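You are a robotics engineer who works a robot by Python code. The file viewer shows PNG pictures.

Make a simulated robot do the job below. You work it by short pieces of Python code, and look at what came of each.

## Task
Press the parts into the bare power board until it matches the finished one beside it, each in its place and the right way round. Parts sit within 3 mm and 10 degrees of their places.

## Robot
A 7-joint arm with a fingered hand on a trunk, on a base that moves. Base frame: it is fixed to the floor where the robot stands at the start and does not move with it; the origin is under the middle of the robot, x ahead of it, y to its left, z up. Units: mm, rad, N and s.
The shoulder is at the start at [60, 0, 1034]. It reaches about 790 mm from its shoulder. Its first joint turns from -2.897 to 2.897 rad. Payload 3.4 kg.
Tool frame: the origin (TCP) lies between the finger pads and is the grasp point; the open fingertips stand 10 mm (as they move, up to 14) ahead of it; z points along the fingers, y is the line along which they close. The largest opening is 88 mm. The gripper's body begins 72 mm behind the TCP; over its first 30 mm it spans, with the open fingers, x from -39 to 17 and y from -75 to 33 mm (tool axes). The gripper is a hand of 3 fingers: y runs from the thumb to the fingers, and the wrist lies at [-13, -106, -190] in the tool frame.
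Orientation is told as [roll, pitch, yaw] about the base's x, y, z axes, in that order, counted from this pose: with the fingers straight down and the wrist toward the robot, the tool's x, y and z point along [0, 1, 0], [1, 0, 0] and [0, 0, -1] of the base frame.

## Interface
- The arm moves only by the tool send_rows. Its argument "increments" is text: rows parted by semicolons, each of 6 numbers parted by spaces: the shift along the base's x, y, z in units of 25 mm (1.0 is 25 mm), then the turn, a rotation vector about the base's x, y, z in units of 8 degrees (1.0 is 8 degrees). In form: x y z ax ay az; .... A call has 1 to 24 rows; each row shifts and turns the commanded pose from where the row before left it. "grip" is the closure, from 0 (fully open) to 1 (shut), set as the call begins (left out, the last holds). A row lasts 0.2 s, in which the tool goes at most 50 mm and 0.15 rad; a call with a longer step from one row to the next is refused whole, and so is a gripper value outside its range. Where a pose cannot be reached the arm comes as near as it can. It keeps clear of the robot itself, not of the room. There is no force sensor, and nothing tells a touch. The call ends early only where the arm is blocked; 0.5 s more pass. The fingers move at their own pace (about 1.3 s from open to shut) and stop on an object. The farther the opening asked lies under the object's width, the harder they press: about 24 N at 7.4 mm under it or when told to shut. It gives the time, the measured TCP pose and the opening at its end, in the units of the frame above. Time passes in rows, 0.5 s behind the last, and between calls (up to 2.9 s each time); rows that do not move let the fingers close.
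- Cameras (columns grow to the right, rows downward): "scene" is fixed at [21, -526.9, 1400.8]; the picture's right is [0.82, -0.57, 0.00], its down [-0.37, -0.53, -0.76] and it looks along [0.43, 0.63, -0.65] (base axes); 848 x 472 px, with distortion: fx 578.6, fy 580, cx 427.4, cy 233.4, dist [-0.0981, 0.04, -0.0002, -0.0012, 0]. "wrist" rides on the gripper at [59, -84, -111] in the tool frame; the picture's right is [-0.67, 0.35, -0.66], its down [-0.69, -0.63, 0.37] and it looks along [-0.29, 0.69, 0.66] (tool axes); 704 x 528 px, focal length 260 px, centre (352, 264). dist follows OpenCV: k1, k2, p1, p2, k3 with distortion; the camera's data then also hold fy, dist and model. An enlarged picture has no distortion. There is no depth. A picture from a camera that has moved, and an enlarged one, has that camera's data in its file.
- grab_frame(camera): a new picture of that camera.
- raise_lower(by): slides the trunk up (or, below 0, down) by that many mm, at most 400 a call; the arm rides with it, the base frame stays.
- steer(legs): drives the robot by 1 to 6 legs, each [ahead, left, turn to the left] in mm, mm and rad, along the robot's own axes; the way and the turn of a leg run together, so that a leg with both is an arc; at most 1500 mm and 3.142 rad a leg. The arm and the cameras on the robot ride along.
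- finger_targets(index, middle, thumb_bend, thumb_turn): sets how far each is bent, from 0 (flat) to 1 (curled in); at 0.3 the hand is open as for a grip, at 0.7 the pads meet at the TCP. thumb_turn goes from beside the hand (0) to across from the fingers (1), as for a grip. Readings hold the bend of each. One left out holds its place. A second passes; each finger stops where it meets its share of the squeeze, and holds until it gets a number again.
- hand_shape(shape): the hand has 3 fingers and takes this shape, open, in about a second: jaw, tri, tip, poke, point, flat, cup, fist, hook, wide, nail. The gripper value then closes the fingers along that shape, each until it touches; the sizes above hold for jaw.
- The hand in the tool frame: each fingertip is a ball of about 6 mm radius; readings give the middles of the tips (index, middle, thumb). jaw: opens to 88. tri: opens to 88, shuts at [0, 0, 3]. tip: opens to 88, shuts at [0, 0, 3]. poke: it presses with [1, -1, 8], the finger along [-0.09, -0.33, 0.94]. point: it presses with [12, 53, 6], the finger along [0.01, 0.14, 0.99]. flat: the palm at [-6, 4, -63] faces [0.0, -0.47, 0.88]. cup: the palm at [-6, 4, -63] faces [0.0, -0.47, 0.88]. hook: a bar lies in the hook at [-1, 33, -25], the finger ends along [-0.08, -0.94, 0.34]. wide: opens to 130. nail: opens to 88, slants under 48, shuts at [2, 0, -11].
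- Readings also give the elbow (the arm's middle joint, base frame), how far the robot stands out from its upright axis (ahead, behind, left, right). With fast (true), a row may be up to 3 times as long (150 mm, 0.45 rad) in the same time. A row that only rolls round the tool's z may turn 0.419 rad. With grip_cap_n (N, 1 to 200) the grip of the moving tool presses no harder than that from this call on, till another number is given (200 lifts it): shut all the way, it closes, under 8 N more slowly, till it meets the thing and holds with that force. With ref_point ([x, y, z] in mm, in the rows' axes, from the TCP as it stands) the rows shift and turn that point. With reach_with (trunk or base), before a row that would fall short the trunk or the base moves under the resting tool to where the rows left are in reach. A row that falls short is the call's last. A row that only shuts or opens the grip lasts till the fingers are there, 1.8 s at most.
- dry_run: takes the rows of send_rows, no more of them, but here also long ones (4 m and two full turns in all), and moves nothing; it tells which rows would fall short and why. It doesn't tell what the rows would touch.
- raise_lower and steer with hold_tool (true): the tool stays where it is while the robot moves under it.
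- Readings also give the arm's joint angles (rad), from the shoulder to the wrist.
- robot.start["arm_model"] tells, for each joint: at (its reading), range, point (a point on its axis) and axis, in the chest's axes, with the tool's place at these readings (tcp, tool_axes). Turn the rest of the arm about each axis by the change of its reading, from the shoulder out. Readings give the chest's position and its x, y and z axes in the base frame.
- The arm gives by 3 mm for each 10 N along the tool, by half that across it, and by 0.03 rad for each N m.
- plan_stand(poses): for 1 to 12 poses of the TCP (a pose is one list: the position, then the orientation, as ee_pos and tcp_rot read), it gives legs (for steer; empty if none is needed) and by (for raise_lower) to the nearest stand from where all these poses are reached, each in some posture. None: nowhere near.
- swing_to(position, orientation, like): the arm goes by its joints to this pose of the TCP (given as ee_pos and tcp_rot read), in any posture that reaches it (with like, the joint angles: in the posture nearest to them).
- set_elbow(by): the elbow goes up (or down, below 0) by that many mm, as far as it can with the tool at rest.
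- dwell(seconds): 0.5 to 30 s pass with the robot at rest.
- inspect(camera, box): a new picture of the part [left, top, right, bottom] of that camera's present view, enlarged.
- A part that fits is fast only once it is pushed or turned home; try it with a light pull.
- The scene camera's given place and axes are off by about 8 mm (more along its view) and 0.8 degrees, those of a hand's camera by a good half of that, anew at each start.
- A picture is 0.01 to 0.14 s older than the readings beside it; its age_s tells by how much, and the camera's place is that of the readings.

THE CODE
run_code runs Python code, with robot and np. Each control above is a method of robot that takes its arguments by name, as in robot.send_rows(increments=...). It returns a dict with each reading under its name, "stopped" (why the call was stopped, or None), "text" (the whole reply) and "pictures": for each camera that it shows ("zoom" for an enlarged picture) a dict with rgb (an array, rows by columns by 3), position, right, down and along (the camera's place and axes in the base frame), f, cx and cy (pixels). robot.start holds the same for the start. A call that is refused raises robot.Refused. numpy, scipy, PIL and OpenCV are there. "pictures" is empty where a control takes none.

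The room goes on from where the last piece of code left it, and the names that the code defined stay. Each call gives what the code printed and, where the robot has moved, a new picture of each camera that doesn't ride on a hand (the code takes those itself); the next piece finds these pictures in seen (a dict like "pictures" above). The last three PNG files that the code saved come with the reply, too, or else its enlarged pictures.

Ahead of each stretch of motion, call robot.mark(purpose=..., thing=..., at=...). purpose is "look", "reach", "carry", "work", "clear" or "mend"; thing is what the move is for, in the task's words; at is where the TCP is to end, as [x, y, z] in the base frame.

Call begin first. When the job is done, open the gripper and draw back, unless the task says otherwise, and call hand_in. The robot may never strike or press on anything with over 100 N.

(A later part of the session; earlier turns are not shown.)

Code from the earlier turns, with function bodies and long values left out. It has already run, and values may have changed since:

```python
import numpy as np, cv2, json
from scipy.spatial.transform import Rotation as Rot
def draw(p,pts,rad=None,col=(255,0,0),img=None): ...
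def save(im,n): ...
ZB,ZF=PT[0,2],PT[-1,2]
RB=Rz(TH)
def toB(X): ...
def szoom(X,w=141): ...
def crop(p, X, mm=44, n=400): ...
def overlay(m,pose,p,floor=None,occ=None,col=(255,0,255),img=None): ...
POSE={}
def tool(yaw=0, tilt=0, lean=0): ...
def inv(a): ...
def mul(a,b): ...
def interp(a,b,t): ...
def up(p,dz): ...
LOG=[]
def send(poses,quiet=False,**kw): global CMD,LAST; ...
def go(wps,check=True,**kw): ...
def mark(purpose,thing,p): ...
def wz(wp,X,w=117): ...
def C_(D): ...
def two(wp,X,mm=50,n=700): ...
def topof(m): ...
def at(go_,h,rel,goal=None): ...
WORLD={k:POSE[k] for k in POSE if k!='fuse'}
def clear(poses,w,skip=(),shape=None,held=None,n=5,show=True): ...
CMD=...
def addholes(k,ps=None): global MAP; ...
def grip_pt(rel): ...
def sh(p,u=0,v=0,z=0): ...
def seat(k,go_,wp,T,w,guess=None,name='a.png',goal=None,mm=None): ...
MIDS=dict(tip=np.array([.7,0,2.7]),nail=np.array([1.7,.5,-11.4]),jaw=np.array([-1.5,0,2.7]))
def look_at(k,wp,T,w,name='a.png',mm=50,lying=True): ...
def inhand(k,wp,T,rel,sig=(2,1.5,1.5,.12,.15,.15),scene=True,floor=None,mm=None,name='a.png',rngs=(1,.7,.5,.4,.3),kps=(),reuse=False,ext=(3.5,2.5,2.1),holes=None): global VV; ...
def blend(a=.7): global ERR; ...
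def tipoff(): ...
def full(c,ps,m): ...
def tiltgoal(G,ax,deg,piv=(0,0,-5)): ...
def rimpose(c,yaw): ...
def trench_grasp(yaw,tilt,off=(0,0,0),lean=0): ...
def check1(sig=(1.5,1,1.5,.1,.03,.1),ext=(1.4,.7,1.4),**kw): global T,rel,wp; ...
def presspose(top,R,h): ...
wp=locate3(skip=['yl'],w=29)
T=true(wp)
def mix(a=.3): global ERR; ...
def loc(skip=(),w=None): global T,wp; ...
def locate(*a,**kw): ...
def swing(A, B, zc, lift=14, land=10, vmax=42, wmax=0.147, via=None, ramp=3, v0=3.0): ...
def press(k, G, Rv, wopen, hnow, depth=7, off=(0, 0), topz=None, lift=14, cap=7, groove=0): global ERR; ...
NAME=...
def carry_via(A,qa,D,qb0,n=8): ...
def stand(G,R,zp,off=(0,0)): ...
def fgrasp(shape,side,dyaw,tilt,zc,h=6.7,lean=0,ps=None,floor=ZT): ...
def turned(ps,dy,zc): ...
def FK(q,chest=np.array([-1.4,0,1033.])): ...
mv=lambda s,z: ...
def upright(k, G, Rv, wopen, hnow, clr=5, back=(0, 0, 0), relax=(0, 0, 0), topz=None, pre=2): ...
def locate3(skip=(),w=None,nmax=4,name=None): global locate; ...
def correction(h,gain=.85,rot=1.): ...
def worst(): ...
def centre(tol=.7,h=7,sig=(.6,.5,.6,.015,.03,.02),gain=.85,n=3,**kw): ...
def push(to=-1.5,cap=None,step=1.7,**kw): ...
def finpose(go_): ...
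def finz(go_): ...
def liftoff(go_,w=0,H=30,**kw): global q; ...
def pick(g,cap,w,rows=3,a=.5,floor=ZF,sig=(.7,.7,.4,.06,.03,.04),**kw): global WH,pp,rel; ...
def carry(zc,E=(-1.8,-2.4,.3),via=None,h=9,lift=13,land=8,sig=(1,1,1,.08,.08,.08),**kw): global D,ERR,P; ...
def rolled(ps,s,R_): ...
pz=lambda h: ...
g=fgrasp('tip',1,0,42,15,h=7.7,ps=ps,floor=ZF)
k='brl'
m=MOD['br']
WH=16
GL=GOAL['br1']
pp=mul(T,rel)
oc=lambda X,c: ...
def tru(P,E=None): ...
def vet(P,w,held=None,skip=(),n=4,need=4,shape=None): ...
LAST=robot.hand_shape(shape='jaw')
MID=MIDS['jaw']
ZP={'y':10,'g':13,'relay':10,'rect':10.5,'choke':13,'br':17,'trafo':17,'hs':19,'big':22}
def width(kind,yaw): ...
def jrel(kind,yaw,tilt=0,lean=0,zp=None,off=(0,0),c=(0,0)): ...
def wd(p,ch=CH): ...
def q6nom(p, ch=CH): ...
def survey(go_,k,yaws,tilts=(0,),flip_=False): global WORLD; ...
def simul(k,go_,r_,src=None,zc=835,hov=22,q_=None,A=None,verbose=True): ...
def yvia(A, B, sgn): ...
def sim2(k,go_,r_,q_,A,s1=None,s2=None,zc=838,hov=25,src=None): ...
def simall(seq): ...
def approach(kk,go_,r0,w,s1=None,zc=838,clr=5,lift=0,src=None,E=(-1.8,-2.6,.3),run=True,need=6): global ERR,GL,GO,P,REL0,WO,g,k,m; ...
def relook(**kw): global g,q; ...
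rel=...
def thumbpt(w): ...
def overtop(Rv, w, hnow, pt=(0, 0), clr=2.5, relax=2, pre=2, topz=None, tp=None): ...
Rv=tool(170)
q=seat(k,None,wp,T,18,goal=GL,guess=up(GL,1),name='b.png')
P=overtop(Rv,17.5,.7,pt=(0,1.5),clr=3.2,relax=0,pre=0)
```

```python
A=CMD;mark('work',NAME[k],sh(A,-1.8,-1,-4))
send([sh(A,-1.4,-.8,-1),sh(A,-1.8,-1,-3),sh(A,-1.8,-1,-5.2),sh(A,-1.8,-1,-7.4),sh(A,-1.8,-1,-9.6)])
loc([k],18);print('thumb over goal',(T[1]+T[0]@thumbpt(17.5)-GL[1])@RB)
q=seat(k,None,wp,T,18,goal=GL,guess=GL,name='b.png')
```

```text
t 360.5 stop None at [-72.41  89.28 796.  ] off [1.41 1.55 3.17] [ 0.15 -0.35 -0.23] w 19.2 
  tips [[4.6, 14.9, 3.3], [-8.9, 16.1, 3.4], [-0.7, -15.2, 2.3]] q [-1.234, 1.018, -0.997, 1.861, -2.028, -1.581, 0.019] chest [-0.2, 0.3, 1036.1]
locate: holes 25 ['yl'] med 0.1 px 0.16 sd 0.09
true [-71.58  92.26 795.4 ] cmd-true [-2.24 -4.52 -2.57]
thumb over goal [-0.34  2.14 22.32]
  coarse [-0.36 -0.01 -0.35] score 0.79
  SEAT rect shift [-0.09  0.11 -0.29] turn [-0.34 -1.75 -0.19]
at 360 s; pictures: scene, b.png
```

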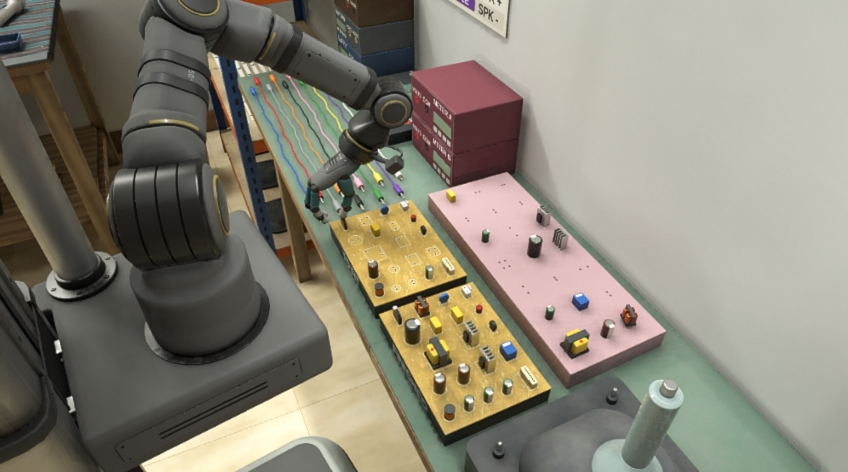

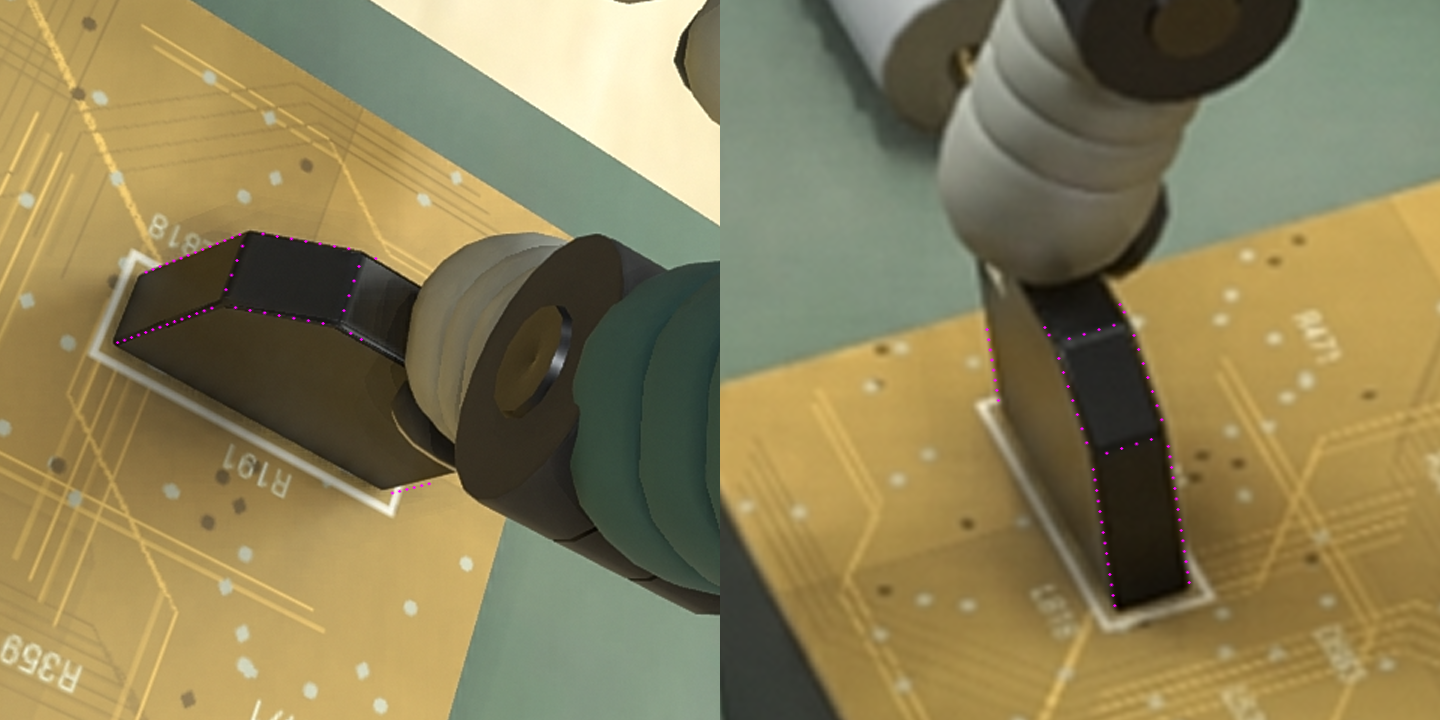

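```python
ok=liftoff('rect',18,H=24)
r0=jrel('g',-100,0,zp=13,off=(0,1))
approach('gb','g1',r0,26,run=False)
```

```text
locate: holes 21 ['yl'] med 0.08 px 0.16 sd 0.13
true [-71.54  91.64 815.07] cmd-true [-2.28 -3.91  1.76]
  coarse [-0.01 -0.01 -0.35] score 0.82
  SEAT rect shift [-0.06  0.04 -0.45] turn [ 0.04 -0.48  0.25]
  finished board reads 0.03 seated
  clear [('gb', (12.2, 'f', 15)), ('trafo', (24.8, 'f', 15)), ('foam', (26.4, 'f', 15)), ('rect', (32.6, 'f', 0))]
   end [ 0.1   1.07 -0.82  1.39 -1.85 -1.52  0.68] margins [1.62 0.99 1.49 0.63 0.74 0.39 2.31] err 0.0 maxstep 0.14
  rows 16 max step 35.6 0.143 ok
at 362 s; pictures: scene, b.png
```

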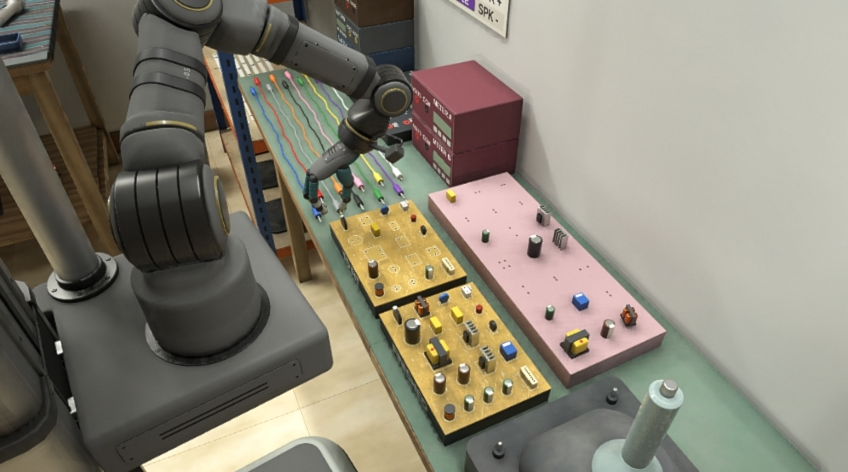

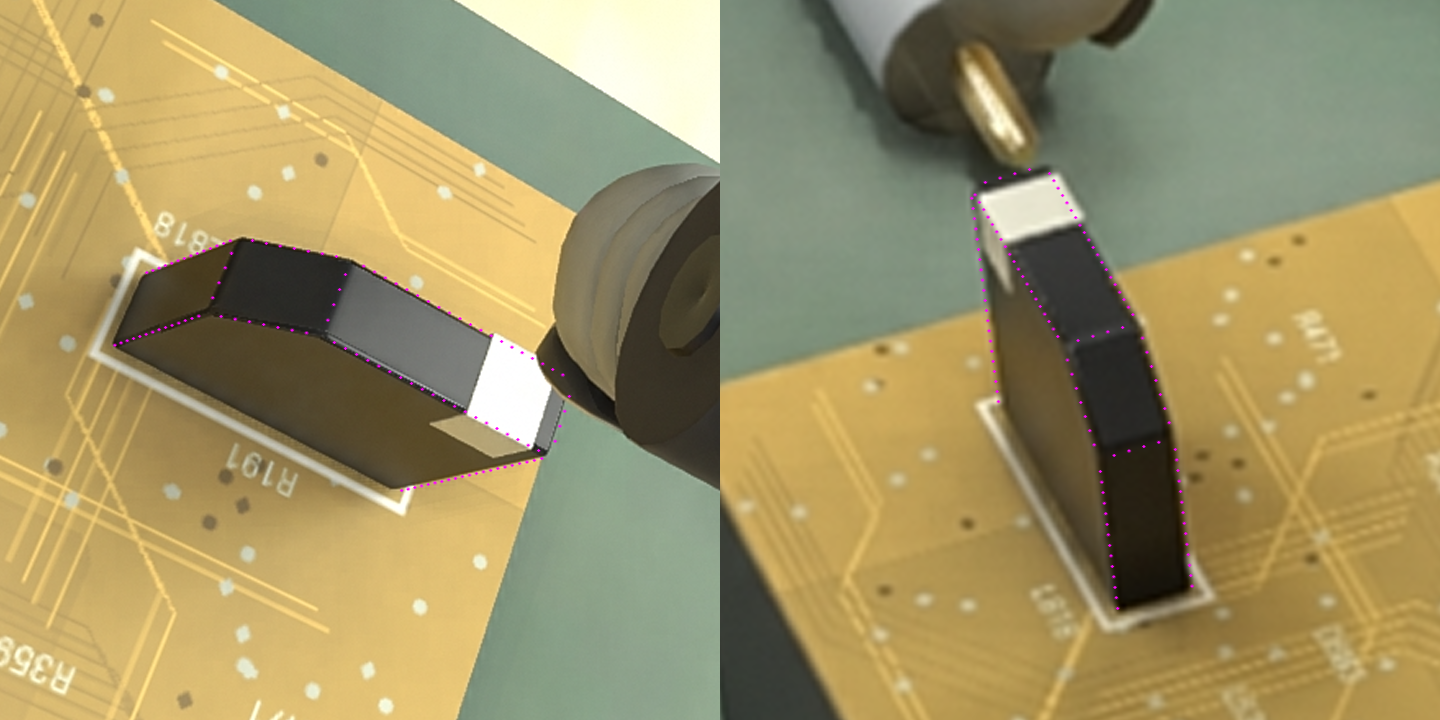

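```python
approach('gb','g1',r0,26,E=(-1.8,-3,.8))
Xf=finpose('g1')[1]+[0,0,10];c2=crop(szoom(Xf),Xf,46,720);save(overlay(m,finpose('g1'),c2,ZB,None),'c.png')
```

```text
clear [('gb', (12.2, 'f', 15)), ('trafo', (24.8, 'f', 15)), ('foam', (26.4, 'f', 15)), ('rect', (32.0, 'f', 0))]
   end [ 0.1   1.07 -0.82  1.39 -1.85 -1.52  0.69] margins [1.62 0.99 1.49 0.63 0.74 0.39 2.31] err 0.0 maxstep 0.14
  rows 16 max step 35.6 0.143 ok
t 366.1 stop None at [ 138.22 -240.58  812.8 ] off [1.42 2.47 0.89] [ 0.05 -0.07  0.13] w 23.8 
  tips [[5.6, 19.3, 4.7], [-9.8, 17.7, 2.7], [0.0, -19.8, 3.2]] q [-0.038, 1.227, -1.075, 1.396, -1.616, -1.684, 0.66] chest [1.1, -0.0, 1033.9]
locate: holes 52 ['fin_bcon', 'fin_relay', 'trafo', 'fin_ntc'] med 0.14 px 0.08 sd 0.07
true [ 138.55 -239.91  811.64] cmd-true [-1.75 -3.14  0.27]
  fit shift [ 0.15 -0.13 -0.01] turn [ 0.42 -0.37 -0.07] med 0.11 n 172 sd [0.18 0.14 0.27] [0.53 0.6  1.43] kp []
  moved [-0.21  0.04 -0.01] [-0.47  0.3  -0.07] at [ 140.46 -239.36  775.4 ]
  clear [('foam', (6.2, 'f', 1)), ('gb', (6.2, 'f', 1)), ('trafo', (15.0, 'f', 1)), ('relay', (30.8, 'f', 1))]
at 366 s; pictures: scene, a.png, c.png
```

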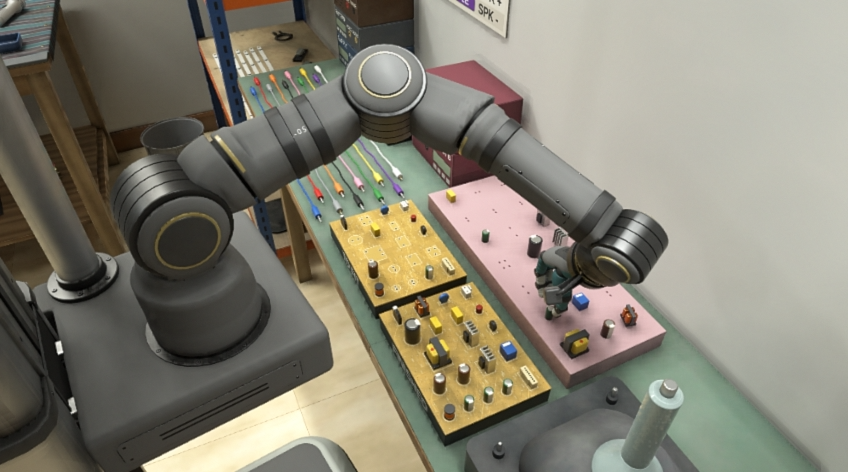

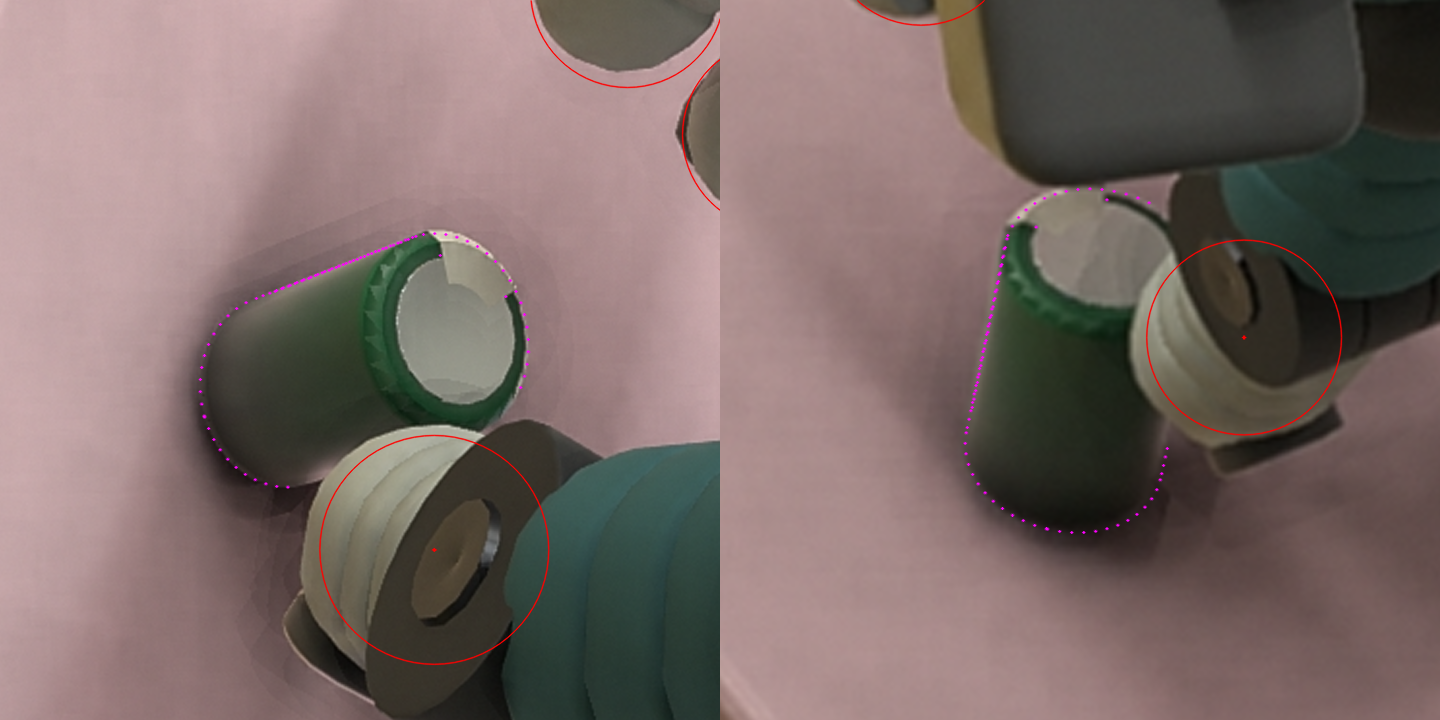

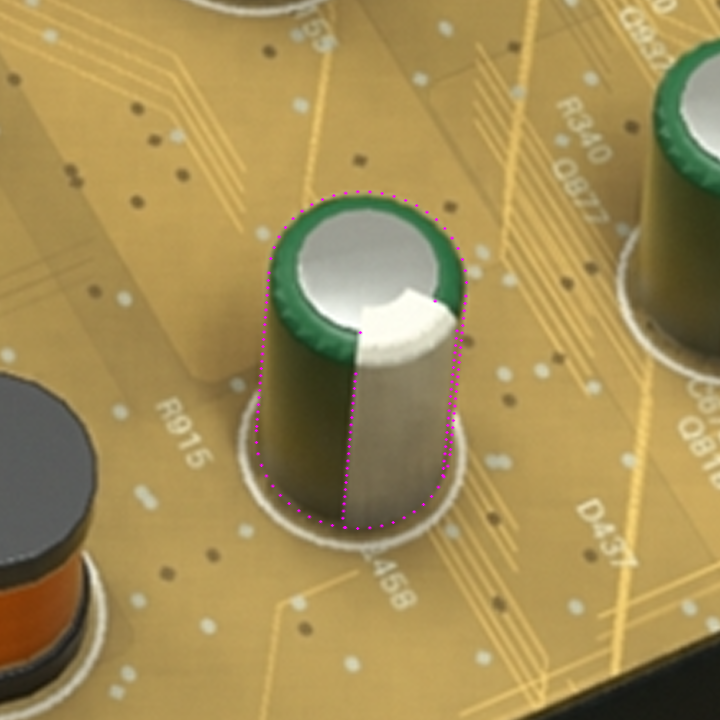

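```python
POSE[k]=q;WORLD[k]=q;k0pose=q
ok=pick(g,12,12.5,rows=3,sig=(.7,.7,.4,.04,.04,.04));print(ok)
```

```text
t 367.4 stop None at [ 137.87 -240.94  791.6 ] off [0.48 1.7  0.23] [ 0.04  0.1  -0.36] w 23.8 
  tips [[5.6, 19.3, 4.7], [-9.8, 17.7, 2.7], [0.0, -19.8, 3.2]] q [-0.019, 1.264, -1.042, 1.389, -1.592, -1.656, 0.641] chest [1.1, -0.0, 1033.9]
t 369.3 stop None at [ 137.76 -240.85  791.5 ] off [0.36 1.78 0.13] [ 0.04  0.1  -0.36] w 4.3 
  tips [[5.3, 3.8, 3.0], [-9.7, 10.4, 4.1], [1.4, -7.4, 2.2]] q [-0.019, 1.264, -1.042, 1.391, -1.592, -1.656, 0.641] chest [1.1, -0.0, 1033.9]
locate: holes 30 ['fin_bcon', 'fin_relay', 'trafo', 'fin_ntc'] med 0.13 px 0.08 sd 0.07
true [ 138.07 -240.08  790.53] cmd-true [-0.68 -2.56  0.84]
  off [0.66 0.02 0.55]
  coarse [-0.35  0.35  0.  ] score 0.27
  fit shift [-0.47  0.39 -0.18] turn [ 0.42 -0.38 -0.04] med 0.07 n 79 sd [0.22 0.29 0.35] [1.44 1.06 2.08] kp []
  pinch point in the part [ 1.36  1.16 12.27]
   [ 141.05 -239.17  775.58] [0.48 0.29 0.04]
True
at 369 s; pictures: scene, b.png
```

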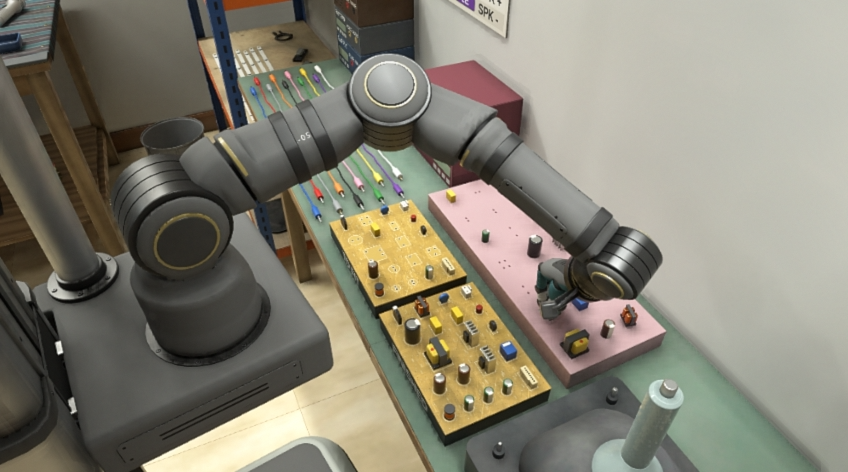

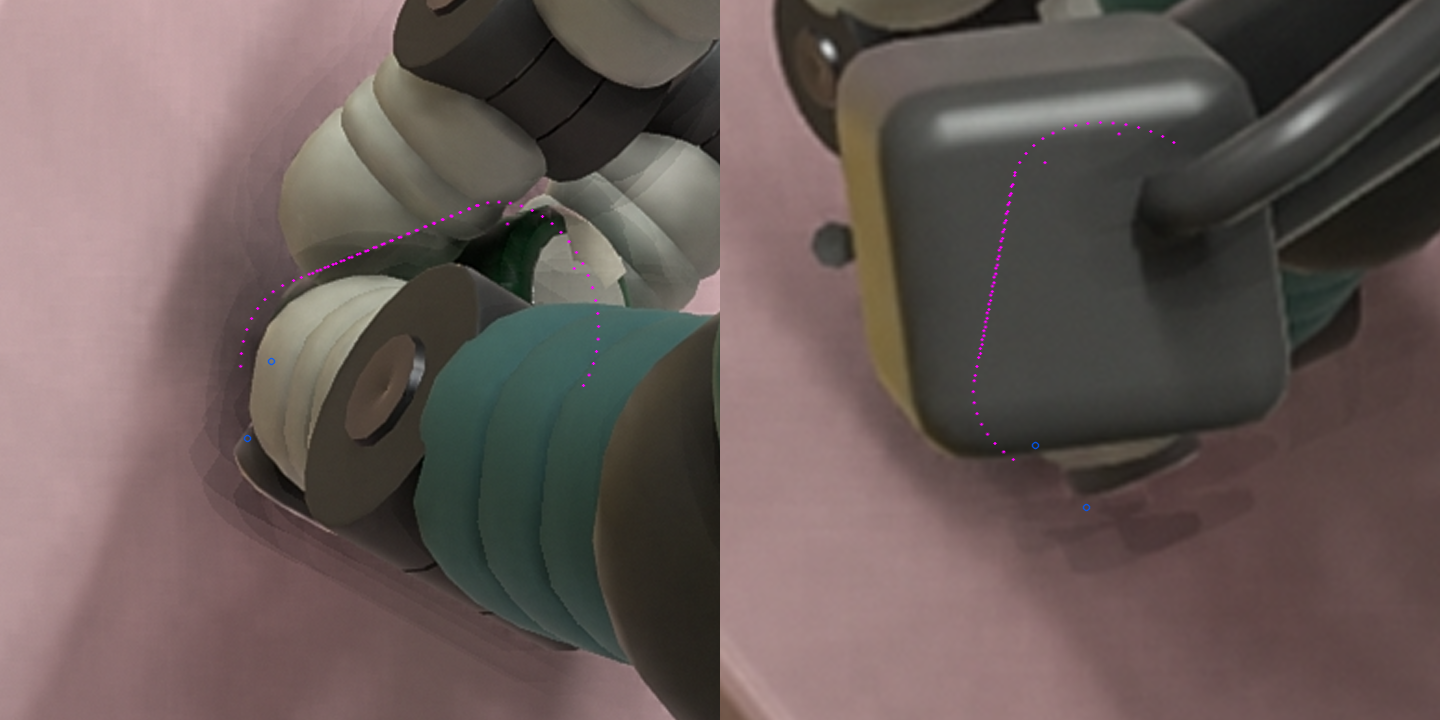

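```python
loc()
X=POSE[k][1]+[0,0,14];c=crop(wz(wp,X,130),X,44,900);s=crop(szoom(X),X,80,900)
save(np.hstack([c['rgb'],s['rgb']]),'a.png');CC=c
print((T[1]+np.array(LAST['fingertips'])@T[0].T-POSE[k][1])@T[0])
```

```text
locate: holes 31 ['fin_bcon', 'fin_relay', 'trafo', 'fin_ntc'] med 0.13 px 0.08 sd 0.07
true [ 138.08 -240.08  790.52] cmd-true [-0.68 -2.56  0.84]
[[  7.45   2.8  -12.14]
 [ -7.55   9.4  -11.04]
 [  3.55  -8.4  -12.94]]
at 369 s; pictures: a.png
```

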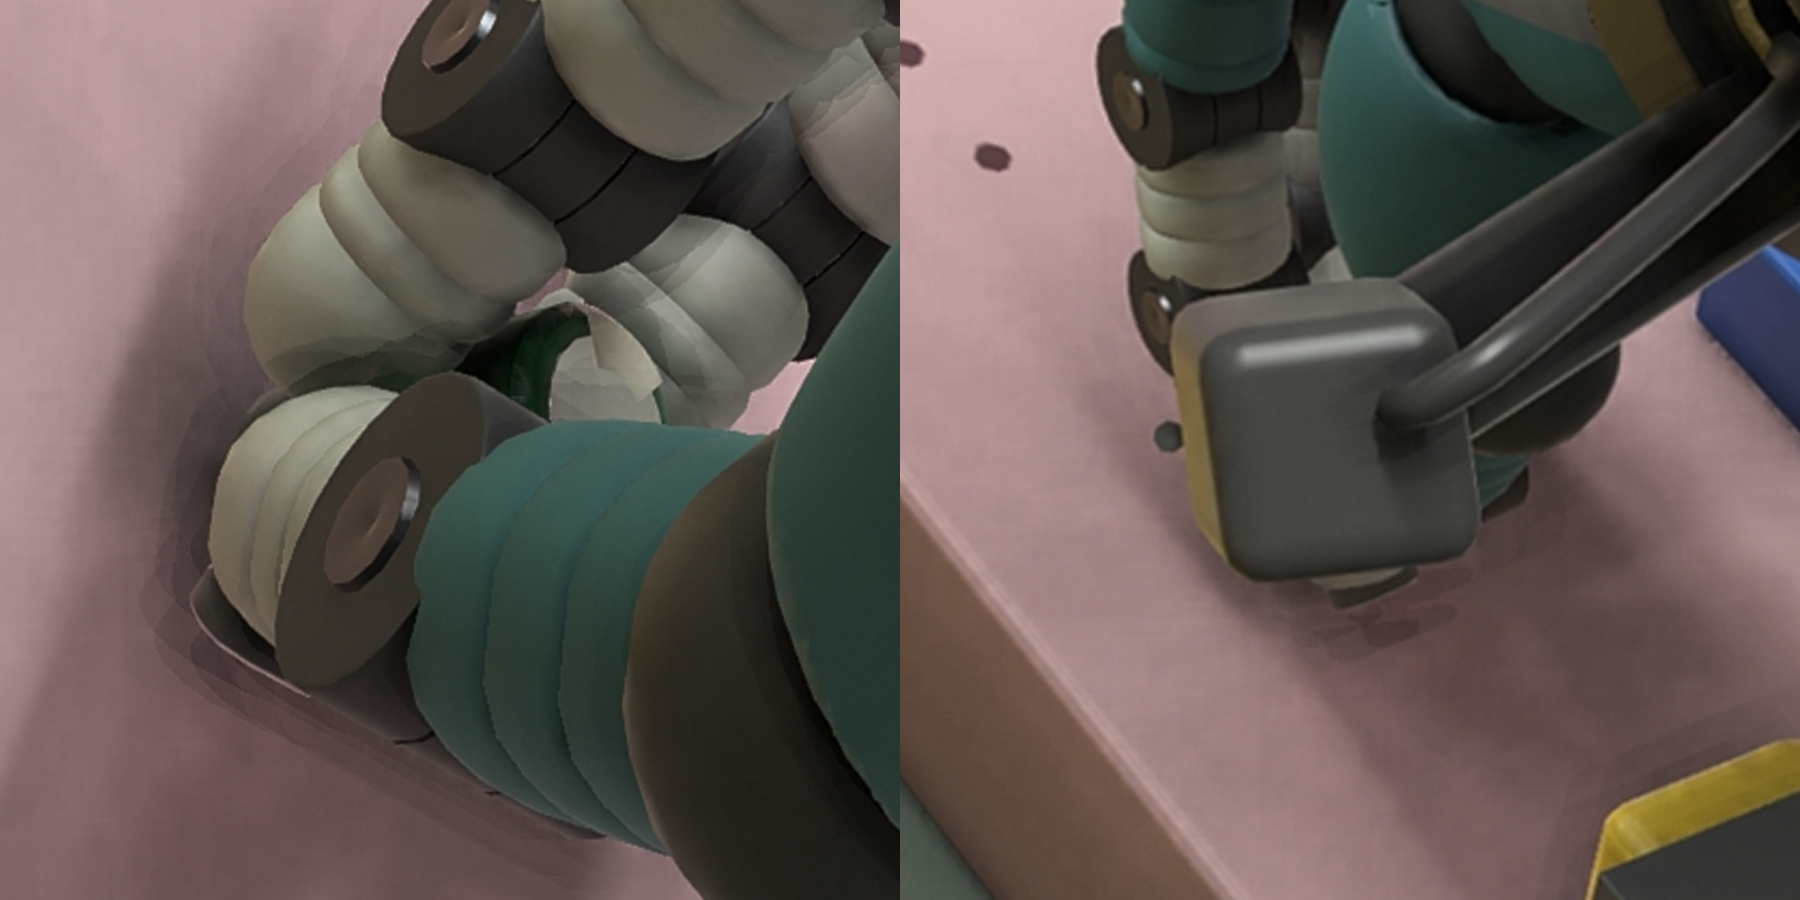

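```python
mark('mend',NAME[k],CMD)
send([CMD]*2,grip=1-27/88)
WORLD[k]=POSE[k];WO=27;loc([k],27)
X=POSE[k][1]+[0,0,10];c=crop(wz(wp,X,150),X,50,720);s=crop(szoom(X),X,50,720)
save(np.hstack([overlay(m,POSE[k],c,ZF,None),s['rgb']]),'a.png')
```

```text
t 371.1 stop None at [ 137.96 -240.82  791.4 ] off [0.56 1.81 0.03] [ 0.04  0.1  -0.36] w 26.0 
  tips [[6.3, 19.8, 2.8], [-9.2, 19.7, 3.7], [-0.2, -20.0, 2.0]] q [-0.019, 1.264, -1.042, 1.389, -1.592, -1.656, 0.641] chest [1.1, -0.0, 1033.9]
locate: holes 30 ['fin_bcon', 'fin_relay', 'trafo', 'fin_ntc'] med 0.13 px 0.08 sd 0.07
true [ 138.22 -240.06  790.48] cmd-true [-0.82 -2.58  0.89]
at 371 s; pictures: scene, a.png
```

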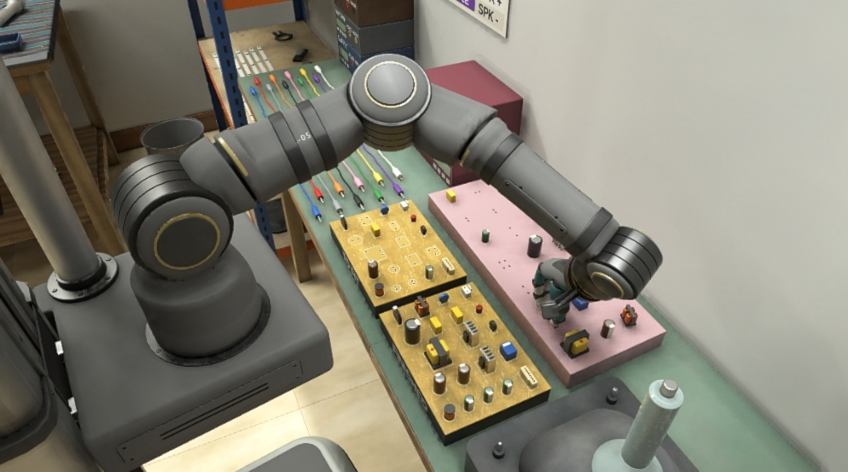

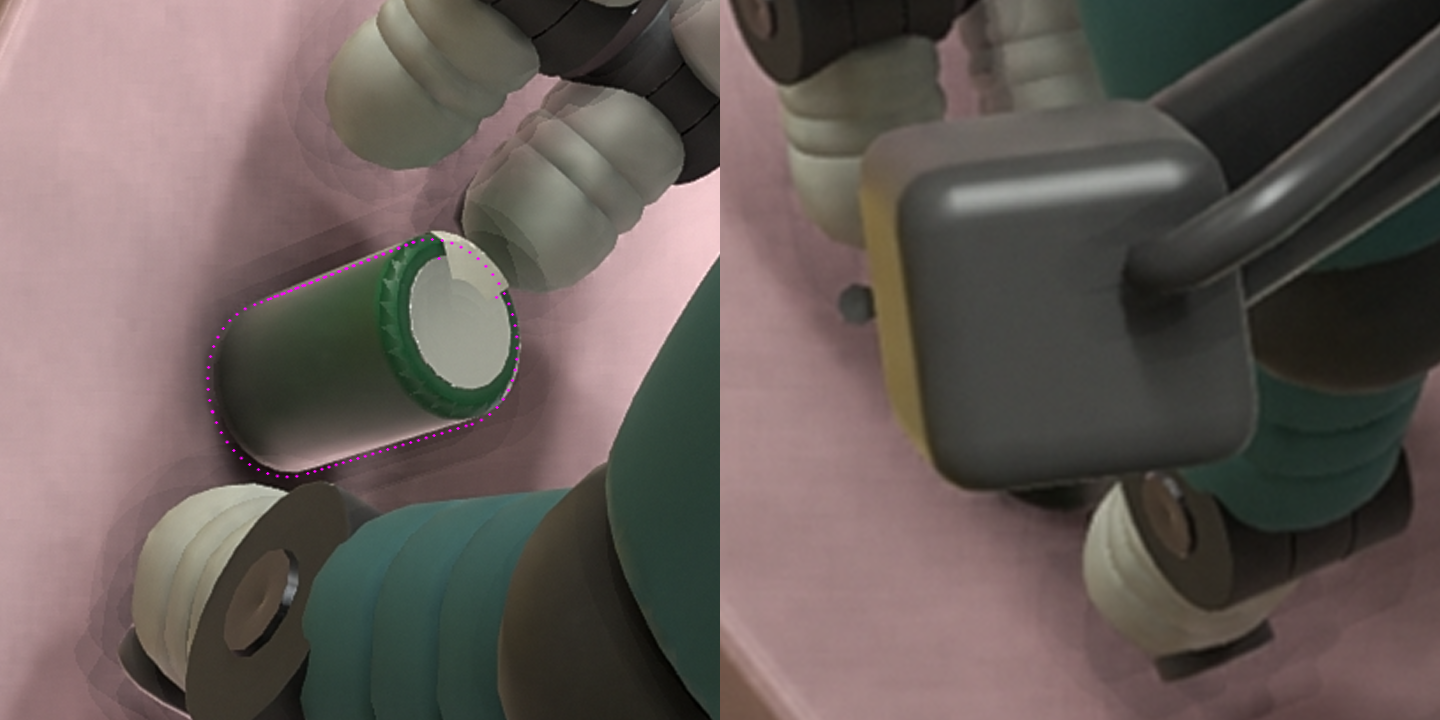

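```python
for dz in(12,16,20,24,28):
    print(dz,[clear(up(T,dz),w_,shape=s_h,show=False,n=2) for w_,s_h in((88,'tip'),(60,'tip'),(27,'tip'))])
def prel(kind,yaw,tilt=0,lean=0,zp=None,off=(0,0),c=(0,0),shape='tip'):
    R=RB.T@tool(yaw,tilt,lean);X=np.array([c[0],c[1],ZP[kind] if zp is None else zp],float)
    return inv((R,X-R@(MIDS[shape]+np.array([off[0],off[1],0]))))
print([(r['clock'],r['fingertips'][0],r['fingertips'][2]) for c,r in LOG if r.get('shape')=='tip' and 10<r['gripper_width']<35][-14:])
```

```text
12 [[('trafo', (-4.6, 'f', 0)), ('foam', (17.3, 'f', 0))], [('trafo', (6.2, 'f', 0)), ('foam', (17.5, 'f', 0))], [('gb', (7.2, 'f', 0)), ('foam', (17.6, 'f', 0))]]
16 [[('trafo', (-2.2, 'f', 0)), ('foam', (21.3, 'f', 0))], [('trafo', (8.0, 'f', 0)), ('foam', (21.5, 'f', 0))], [('gb', (9.3, 'f', 0)), ('foam', (21.6, 'f', 0))]]
20 [[('trafo', (1.2, 'f', 0)), ('foam', (25.3, 'f', 0))], [('trafo', (9.7, 'f', 0)), ('foam', (25.5, 'f', 0))], [('gb', (11.9, 'f', 0)), ('trafo', (24.0, 'f', 0))]]
24 [[('trafo', (5.0, 'f', 0)), ('foam', (29.3, 'f', 0))], [('trafo', (12.1, 'f', 0)), ('gb', (27.4, 'f', 0))], [('gb', (14.9, 'f', 0)), ('trafo', (25.9, 'f', 0))]]
28 [[('trafo', (8.4, 'f', 0)), ('foam', (33.3, 'f', 0))], [('trafo', (14.8, 'f', 0)), ('gb', (29.6, 'f', 0))], [('gb', (18.1, 'f', 0)), ('trafo', (27.9, 'f', 0))]]
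[(250.9, [-0.5, 17.6, 3.4], [-0.2, -22.2, 1.9]), (255.5, [-0.5, 17.6, 3.4], [-0.2, -22.2, 1.9]), (256.0, [-0.5, 17.6, 3.4], [-0.2, -22.2, 1.9]), (257.6, [-0.2, 16.3, 2.7], [1.7, -20.5, 2.7]), (267.0, [0.4, 13.7, 3.9], [-0.4, -14.5, 1.3]), (268.1, [0.4, 13.7, 3.9], [-0.4, -14.5, 1.3]), (279.0, [0.0, 13.0, 3.9], [-0.3, -12.4, 2.3]), (287.3, [-0.3, 17.4, 2.7], [0.3, -16.5, 2.1]), (288.8, [-0.3, 17.4, 2.7], [0.3, -16.5, 2.1]), (300.0, [0.3, 15.7, 2.3], [1.9, -14.7, 2.9]), (301.6, [0.3, 15.7, 2.3], [-0.3, -16.0, 3.0]), (305.6, [0.0, 22.5, 3.3], [0.2, -22.5, 2.7]), (306.7, [0.0, 22.5, 3.3], [0.2, -22.5, 2.7]), (322.6, [0.4, 20.9, 3.8], [0.4, -22.3, 2.4])]
at 371 s; pictures: none, as the robot has not moved
```

```python
REL0=prel('g',-100,0,zp=13.5,off=(-.2,0));g=mul(POSE[k],inv(REL0));mark('mend',NAME[k],g)
A=CMD;send([up(A,z) for z in(4,11,20,27)],quiet=True)
LAST=robot.hand_shape(shape='tip');SHAPE='tip';MID=MIDS['tip']
mix(.5);H=C_(up(g,17));WO=25
send([CMD,CMD,interp(CMD,H,.3),interp(CMD,H,.7),H],grip=1-25/88,grip_cap_n=30)
relook()
```

```text
t 375.9 stop None at [ 141.21 -238.3   822.6 ] off [ 1.21  3.43 -0.1 ] [ 0.06  0.   -0.09] w 24.4 
  tips [[0.3, 18.0, 3.2], [-7.4, -3.0, -40.3], [0.4, -19.2, 1.6]] q [-0.045, 1.223, -1.098, 1.388, -1.607, -1.712, 0.674] chest [1.1, -0.0, 1033.6]
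locate: holes 55 ['fin_bcon', 'fin_relay', 'trafo', 'fin_ntc'] med 0.13 px 0.1 sd 0.06
true [ 141.3  -238.34  821.42] cmd-true [-1.3  -3.39  1.27]
  fit shift [0.33 0.53 0.02] turn [-0.15  0.28 -0.47] med 0.12 n 206 sd [0.17 0.13 0.25] [0.51 0.6  1.43] kp []
  moved [-0.21 -0.55  0.01] [ 0.19 -0.25 -0.47] at [ 140.66 -238.81  775.42]
  clear [('gb', (4.2, 'f', 1)), ('foam', (6.8, 'f', 1)), ('trafo', (16.8, 'f', 1)), ('relay', (37.3, 'f', 1))]
at 376 s; pictures: scene, a.png
```

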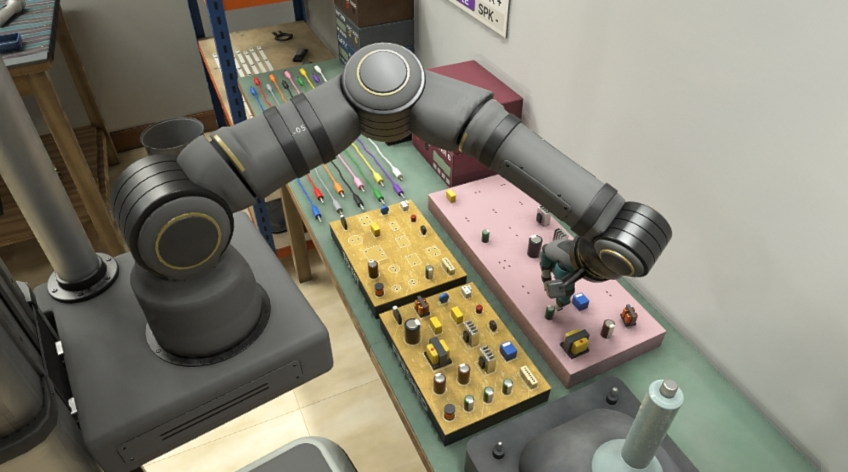

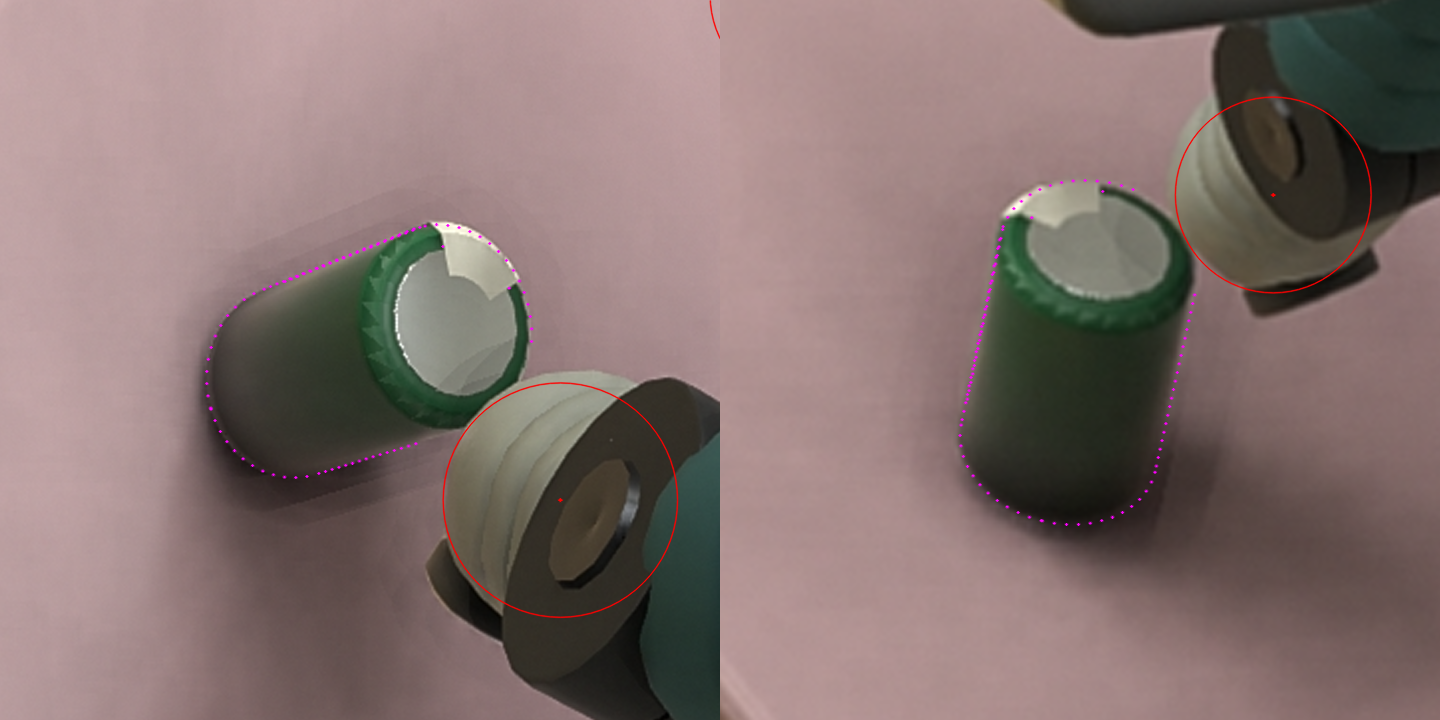

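```python
def pick2(g,cap,w,rows=3,tolx=.6,sig=(.7,.7,.4,.05,.05,.04),scene=True,**kw):
    global rel,WH,pp
    mix(.5);go([(C_(up(g,1.5)),7)],quiet=True);loc([k],WO);o=(T[1]-g[1])@g[0];print('  off before',o)
    dx=-o[0]*(abs(o[0])>.25);dy=-o[1]*(abs(o[1])>.4);B=(CMD[0],CMD[1]+g[0]@np.array([dx,dy,0])+[0,0,-(T[1]-g[1])[2]])
    send([B]+[B]*(rows-1),grip=1,grip_cap_n=cap)
    WH=w;WORLD.pop(k);loc();o=(T[1]-g[1])@g[0];print('  off',o)
    rel=inhand(k,wp,T,mul(inv(T),POSE[k]),sig=sig,ext=(1.05,1.05,.35),floor=ZF,name='b.png',scene=scene,**kw);grip_pt(rel);pp=mul(T,rel);print('  ',toB(pp[1]),np.degrees(Rot.from_matrix(POSE[k][0].T@pp[0]).as_rotvec()));return np.abs(o).max()<2.8
POSE[k]=q;WORLD[k]=q
ok=pick2(g,6,12.5,scene=False);print(ok)
```

```text
locate: holes 33 ['fin_relay', 'trafo', 'fin_ntc', 'bra'] med 0.14 px 0.08 sd 0.07
true [ 140.96 -238.21  793.13] cmd-true [-0.92 -3.32  0.77]
  off before [ 0.32  0.74 -1.51]
t 378.5 stop None at [ 139.36 -240.1   791.4 ] off [-0.86  2.21 -0.98] [ 0.18 -0.17  0.04] w 7.7 
  tips [[1.1, 7.8, 3.1], [-7.4, -3.0, -40.3], [0.0, -12.2, 3.0]] q [-0.024, 1.274, -1.056, 1.379, -1.578, -1.667, 0.651] chest [1.1, -0.0, 1033.6]
locate: holes 33 ['fin_relay', 'trafo', 'fin_ntc', 'bra'] med 0.15 px 0.08 sd 0.07
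true [ 140.87 -238.97  791.74] cmd-true [-0.65 -3.35  0.64]
  off [ 0.27 -0.03 -0.13]
  coarse [ 0.35 -1.05  0.  ] score 0.71
  fit shift [ 0.29 -0.95  0.27] turn [ 1.72  0.7  -0.24] med 0.05 n 82 sd [0.2  0.29 0.35] [1.14 0.8  1.89] kp []
  pinch point in the part [ 0.01 -0.93 13.93]
   [ 139.97 -240.07  775.13] [ 1.57 -0.99  0.24]
True
at 378 s; pictures: scene, b.png
```

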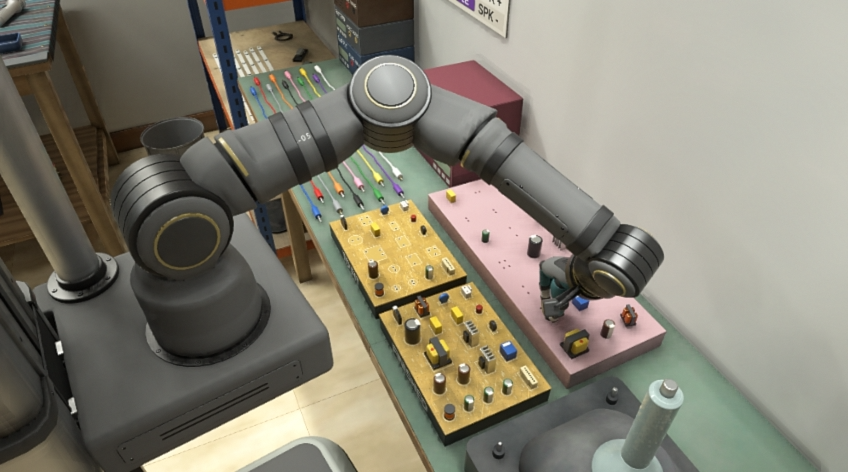

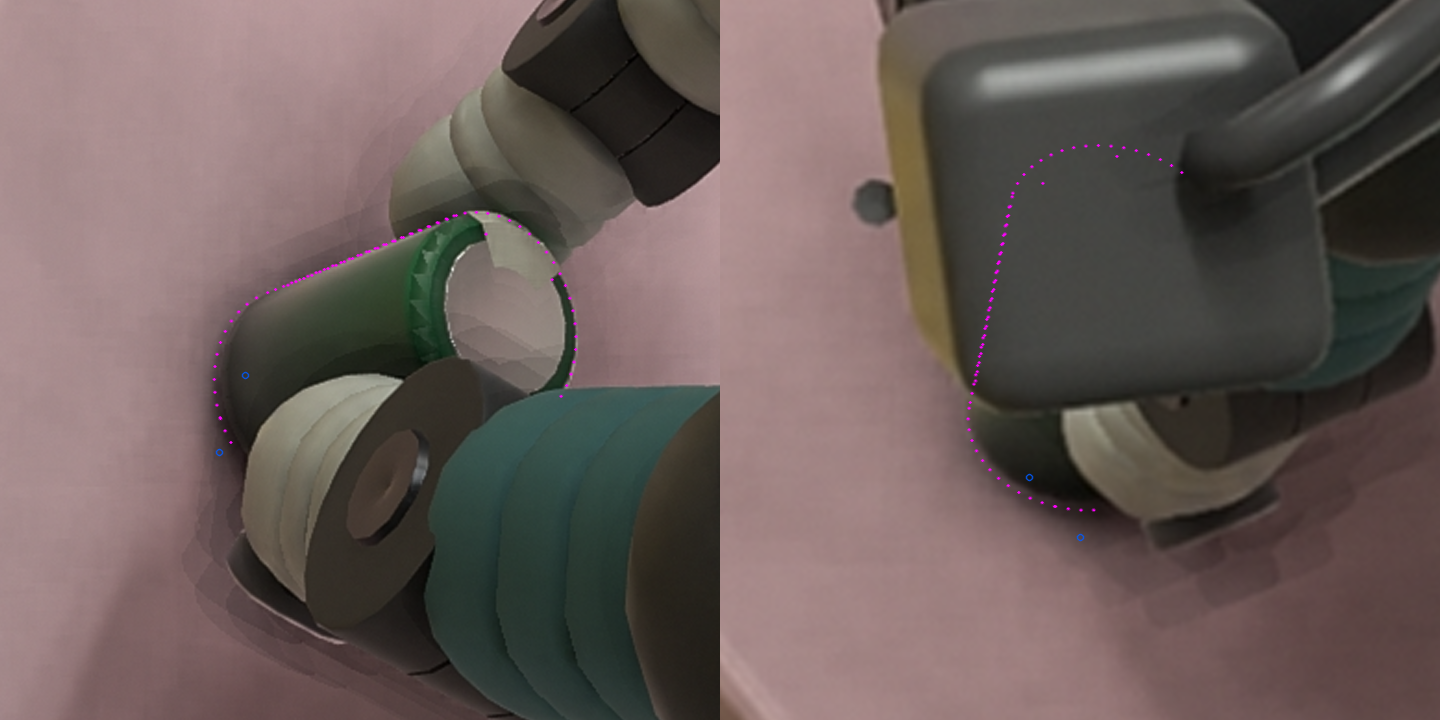

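```python
ERR=(np.eye(3),RB@np.array([-1.5,-3.2,1]));D=at(None,9,rel,GL);via=yvia(CMD,D,-1)
ok=carry(842,E=(-1.5,-3.2,1.0),via=via,sig=(1,1,1,.08,.1,.08));print(ok)
if ok: addholes(k,k0pose)
```

```text
clear [('foam', (-5.1, 'p', 0)), ('board', (2.4, 'p', 30)), ('ind', (13.9, 'p', 30)), ('brl', (19.3, 'f', 30))]
   end [-1.32  0.82 -1.01  2.23  0.2   0.9   2.06] margins [1.36 0.87 1.16 0.   1.11 0.41 0.93] err 0.031 maxstep 0.14
  rows 31 max step 14.0 0.142 ok
t 385.9 stop None at [-35.88 -86.6  795.8 ] off [-0.01  2.83 -1.36] [-0.21 -0.07  0.1 ] w 6.9 
  tips [[0.3, 8.0, 2.8], [-6.5, -2.3, -49.2], [1.2, -10.3, 1.7]] q [-1.059, 0.628, -0.724, 2.218, -0.14, 0.894, 2.349] chest [-1.0, 1.6, 1033.9]
locate: holes 30 ['bcon', 'gl', 'brl', 'fin_wcon'] med 0.08 px 0.23 sd 0.05
true [-35.25 -85.22 795.48] cmd-true [-0.61 -4.21  1.68] [ 0.15  0.04 -0.16] meas-true [-0.63 -1.38  0.32]
  coarse [ 0.35  0.   -1.4 ] score 0.65
  fit shift [ 0.51  0.11 -1.28] turn [-1.35 -1.35 -0.42] med 0.05 n 93 sd [0.12 0.17 0.17] [1.16 0.8  3.03] kp []
  pinch point in the part [-0.47 -0.75 12.65]
  part from goal: shift [-0.76  0.55  9.58] turn [-1.23  1.53  0.56] pin tips off [[-0.94, 0.42, 9.53], [-0.89, 0.42, 9.65]]
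[-0.92  0.42  9.59]
True
holes added gb [[140.22, -236.56], [140.22, -242.23]]
at 386 s; pictures: scene, a.png
```

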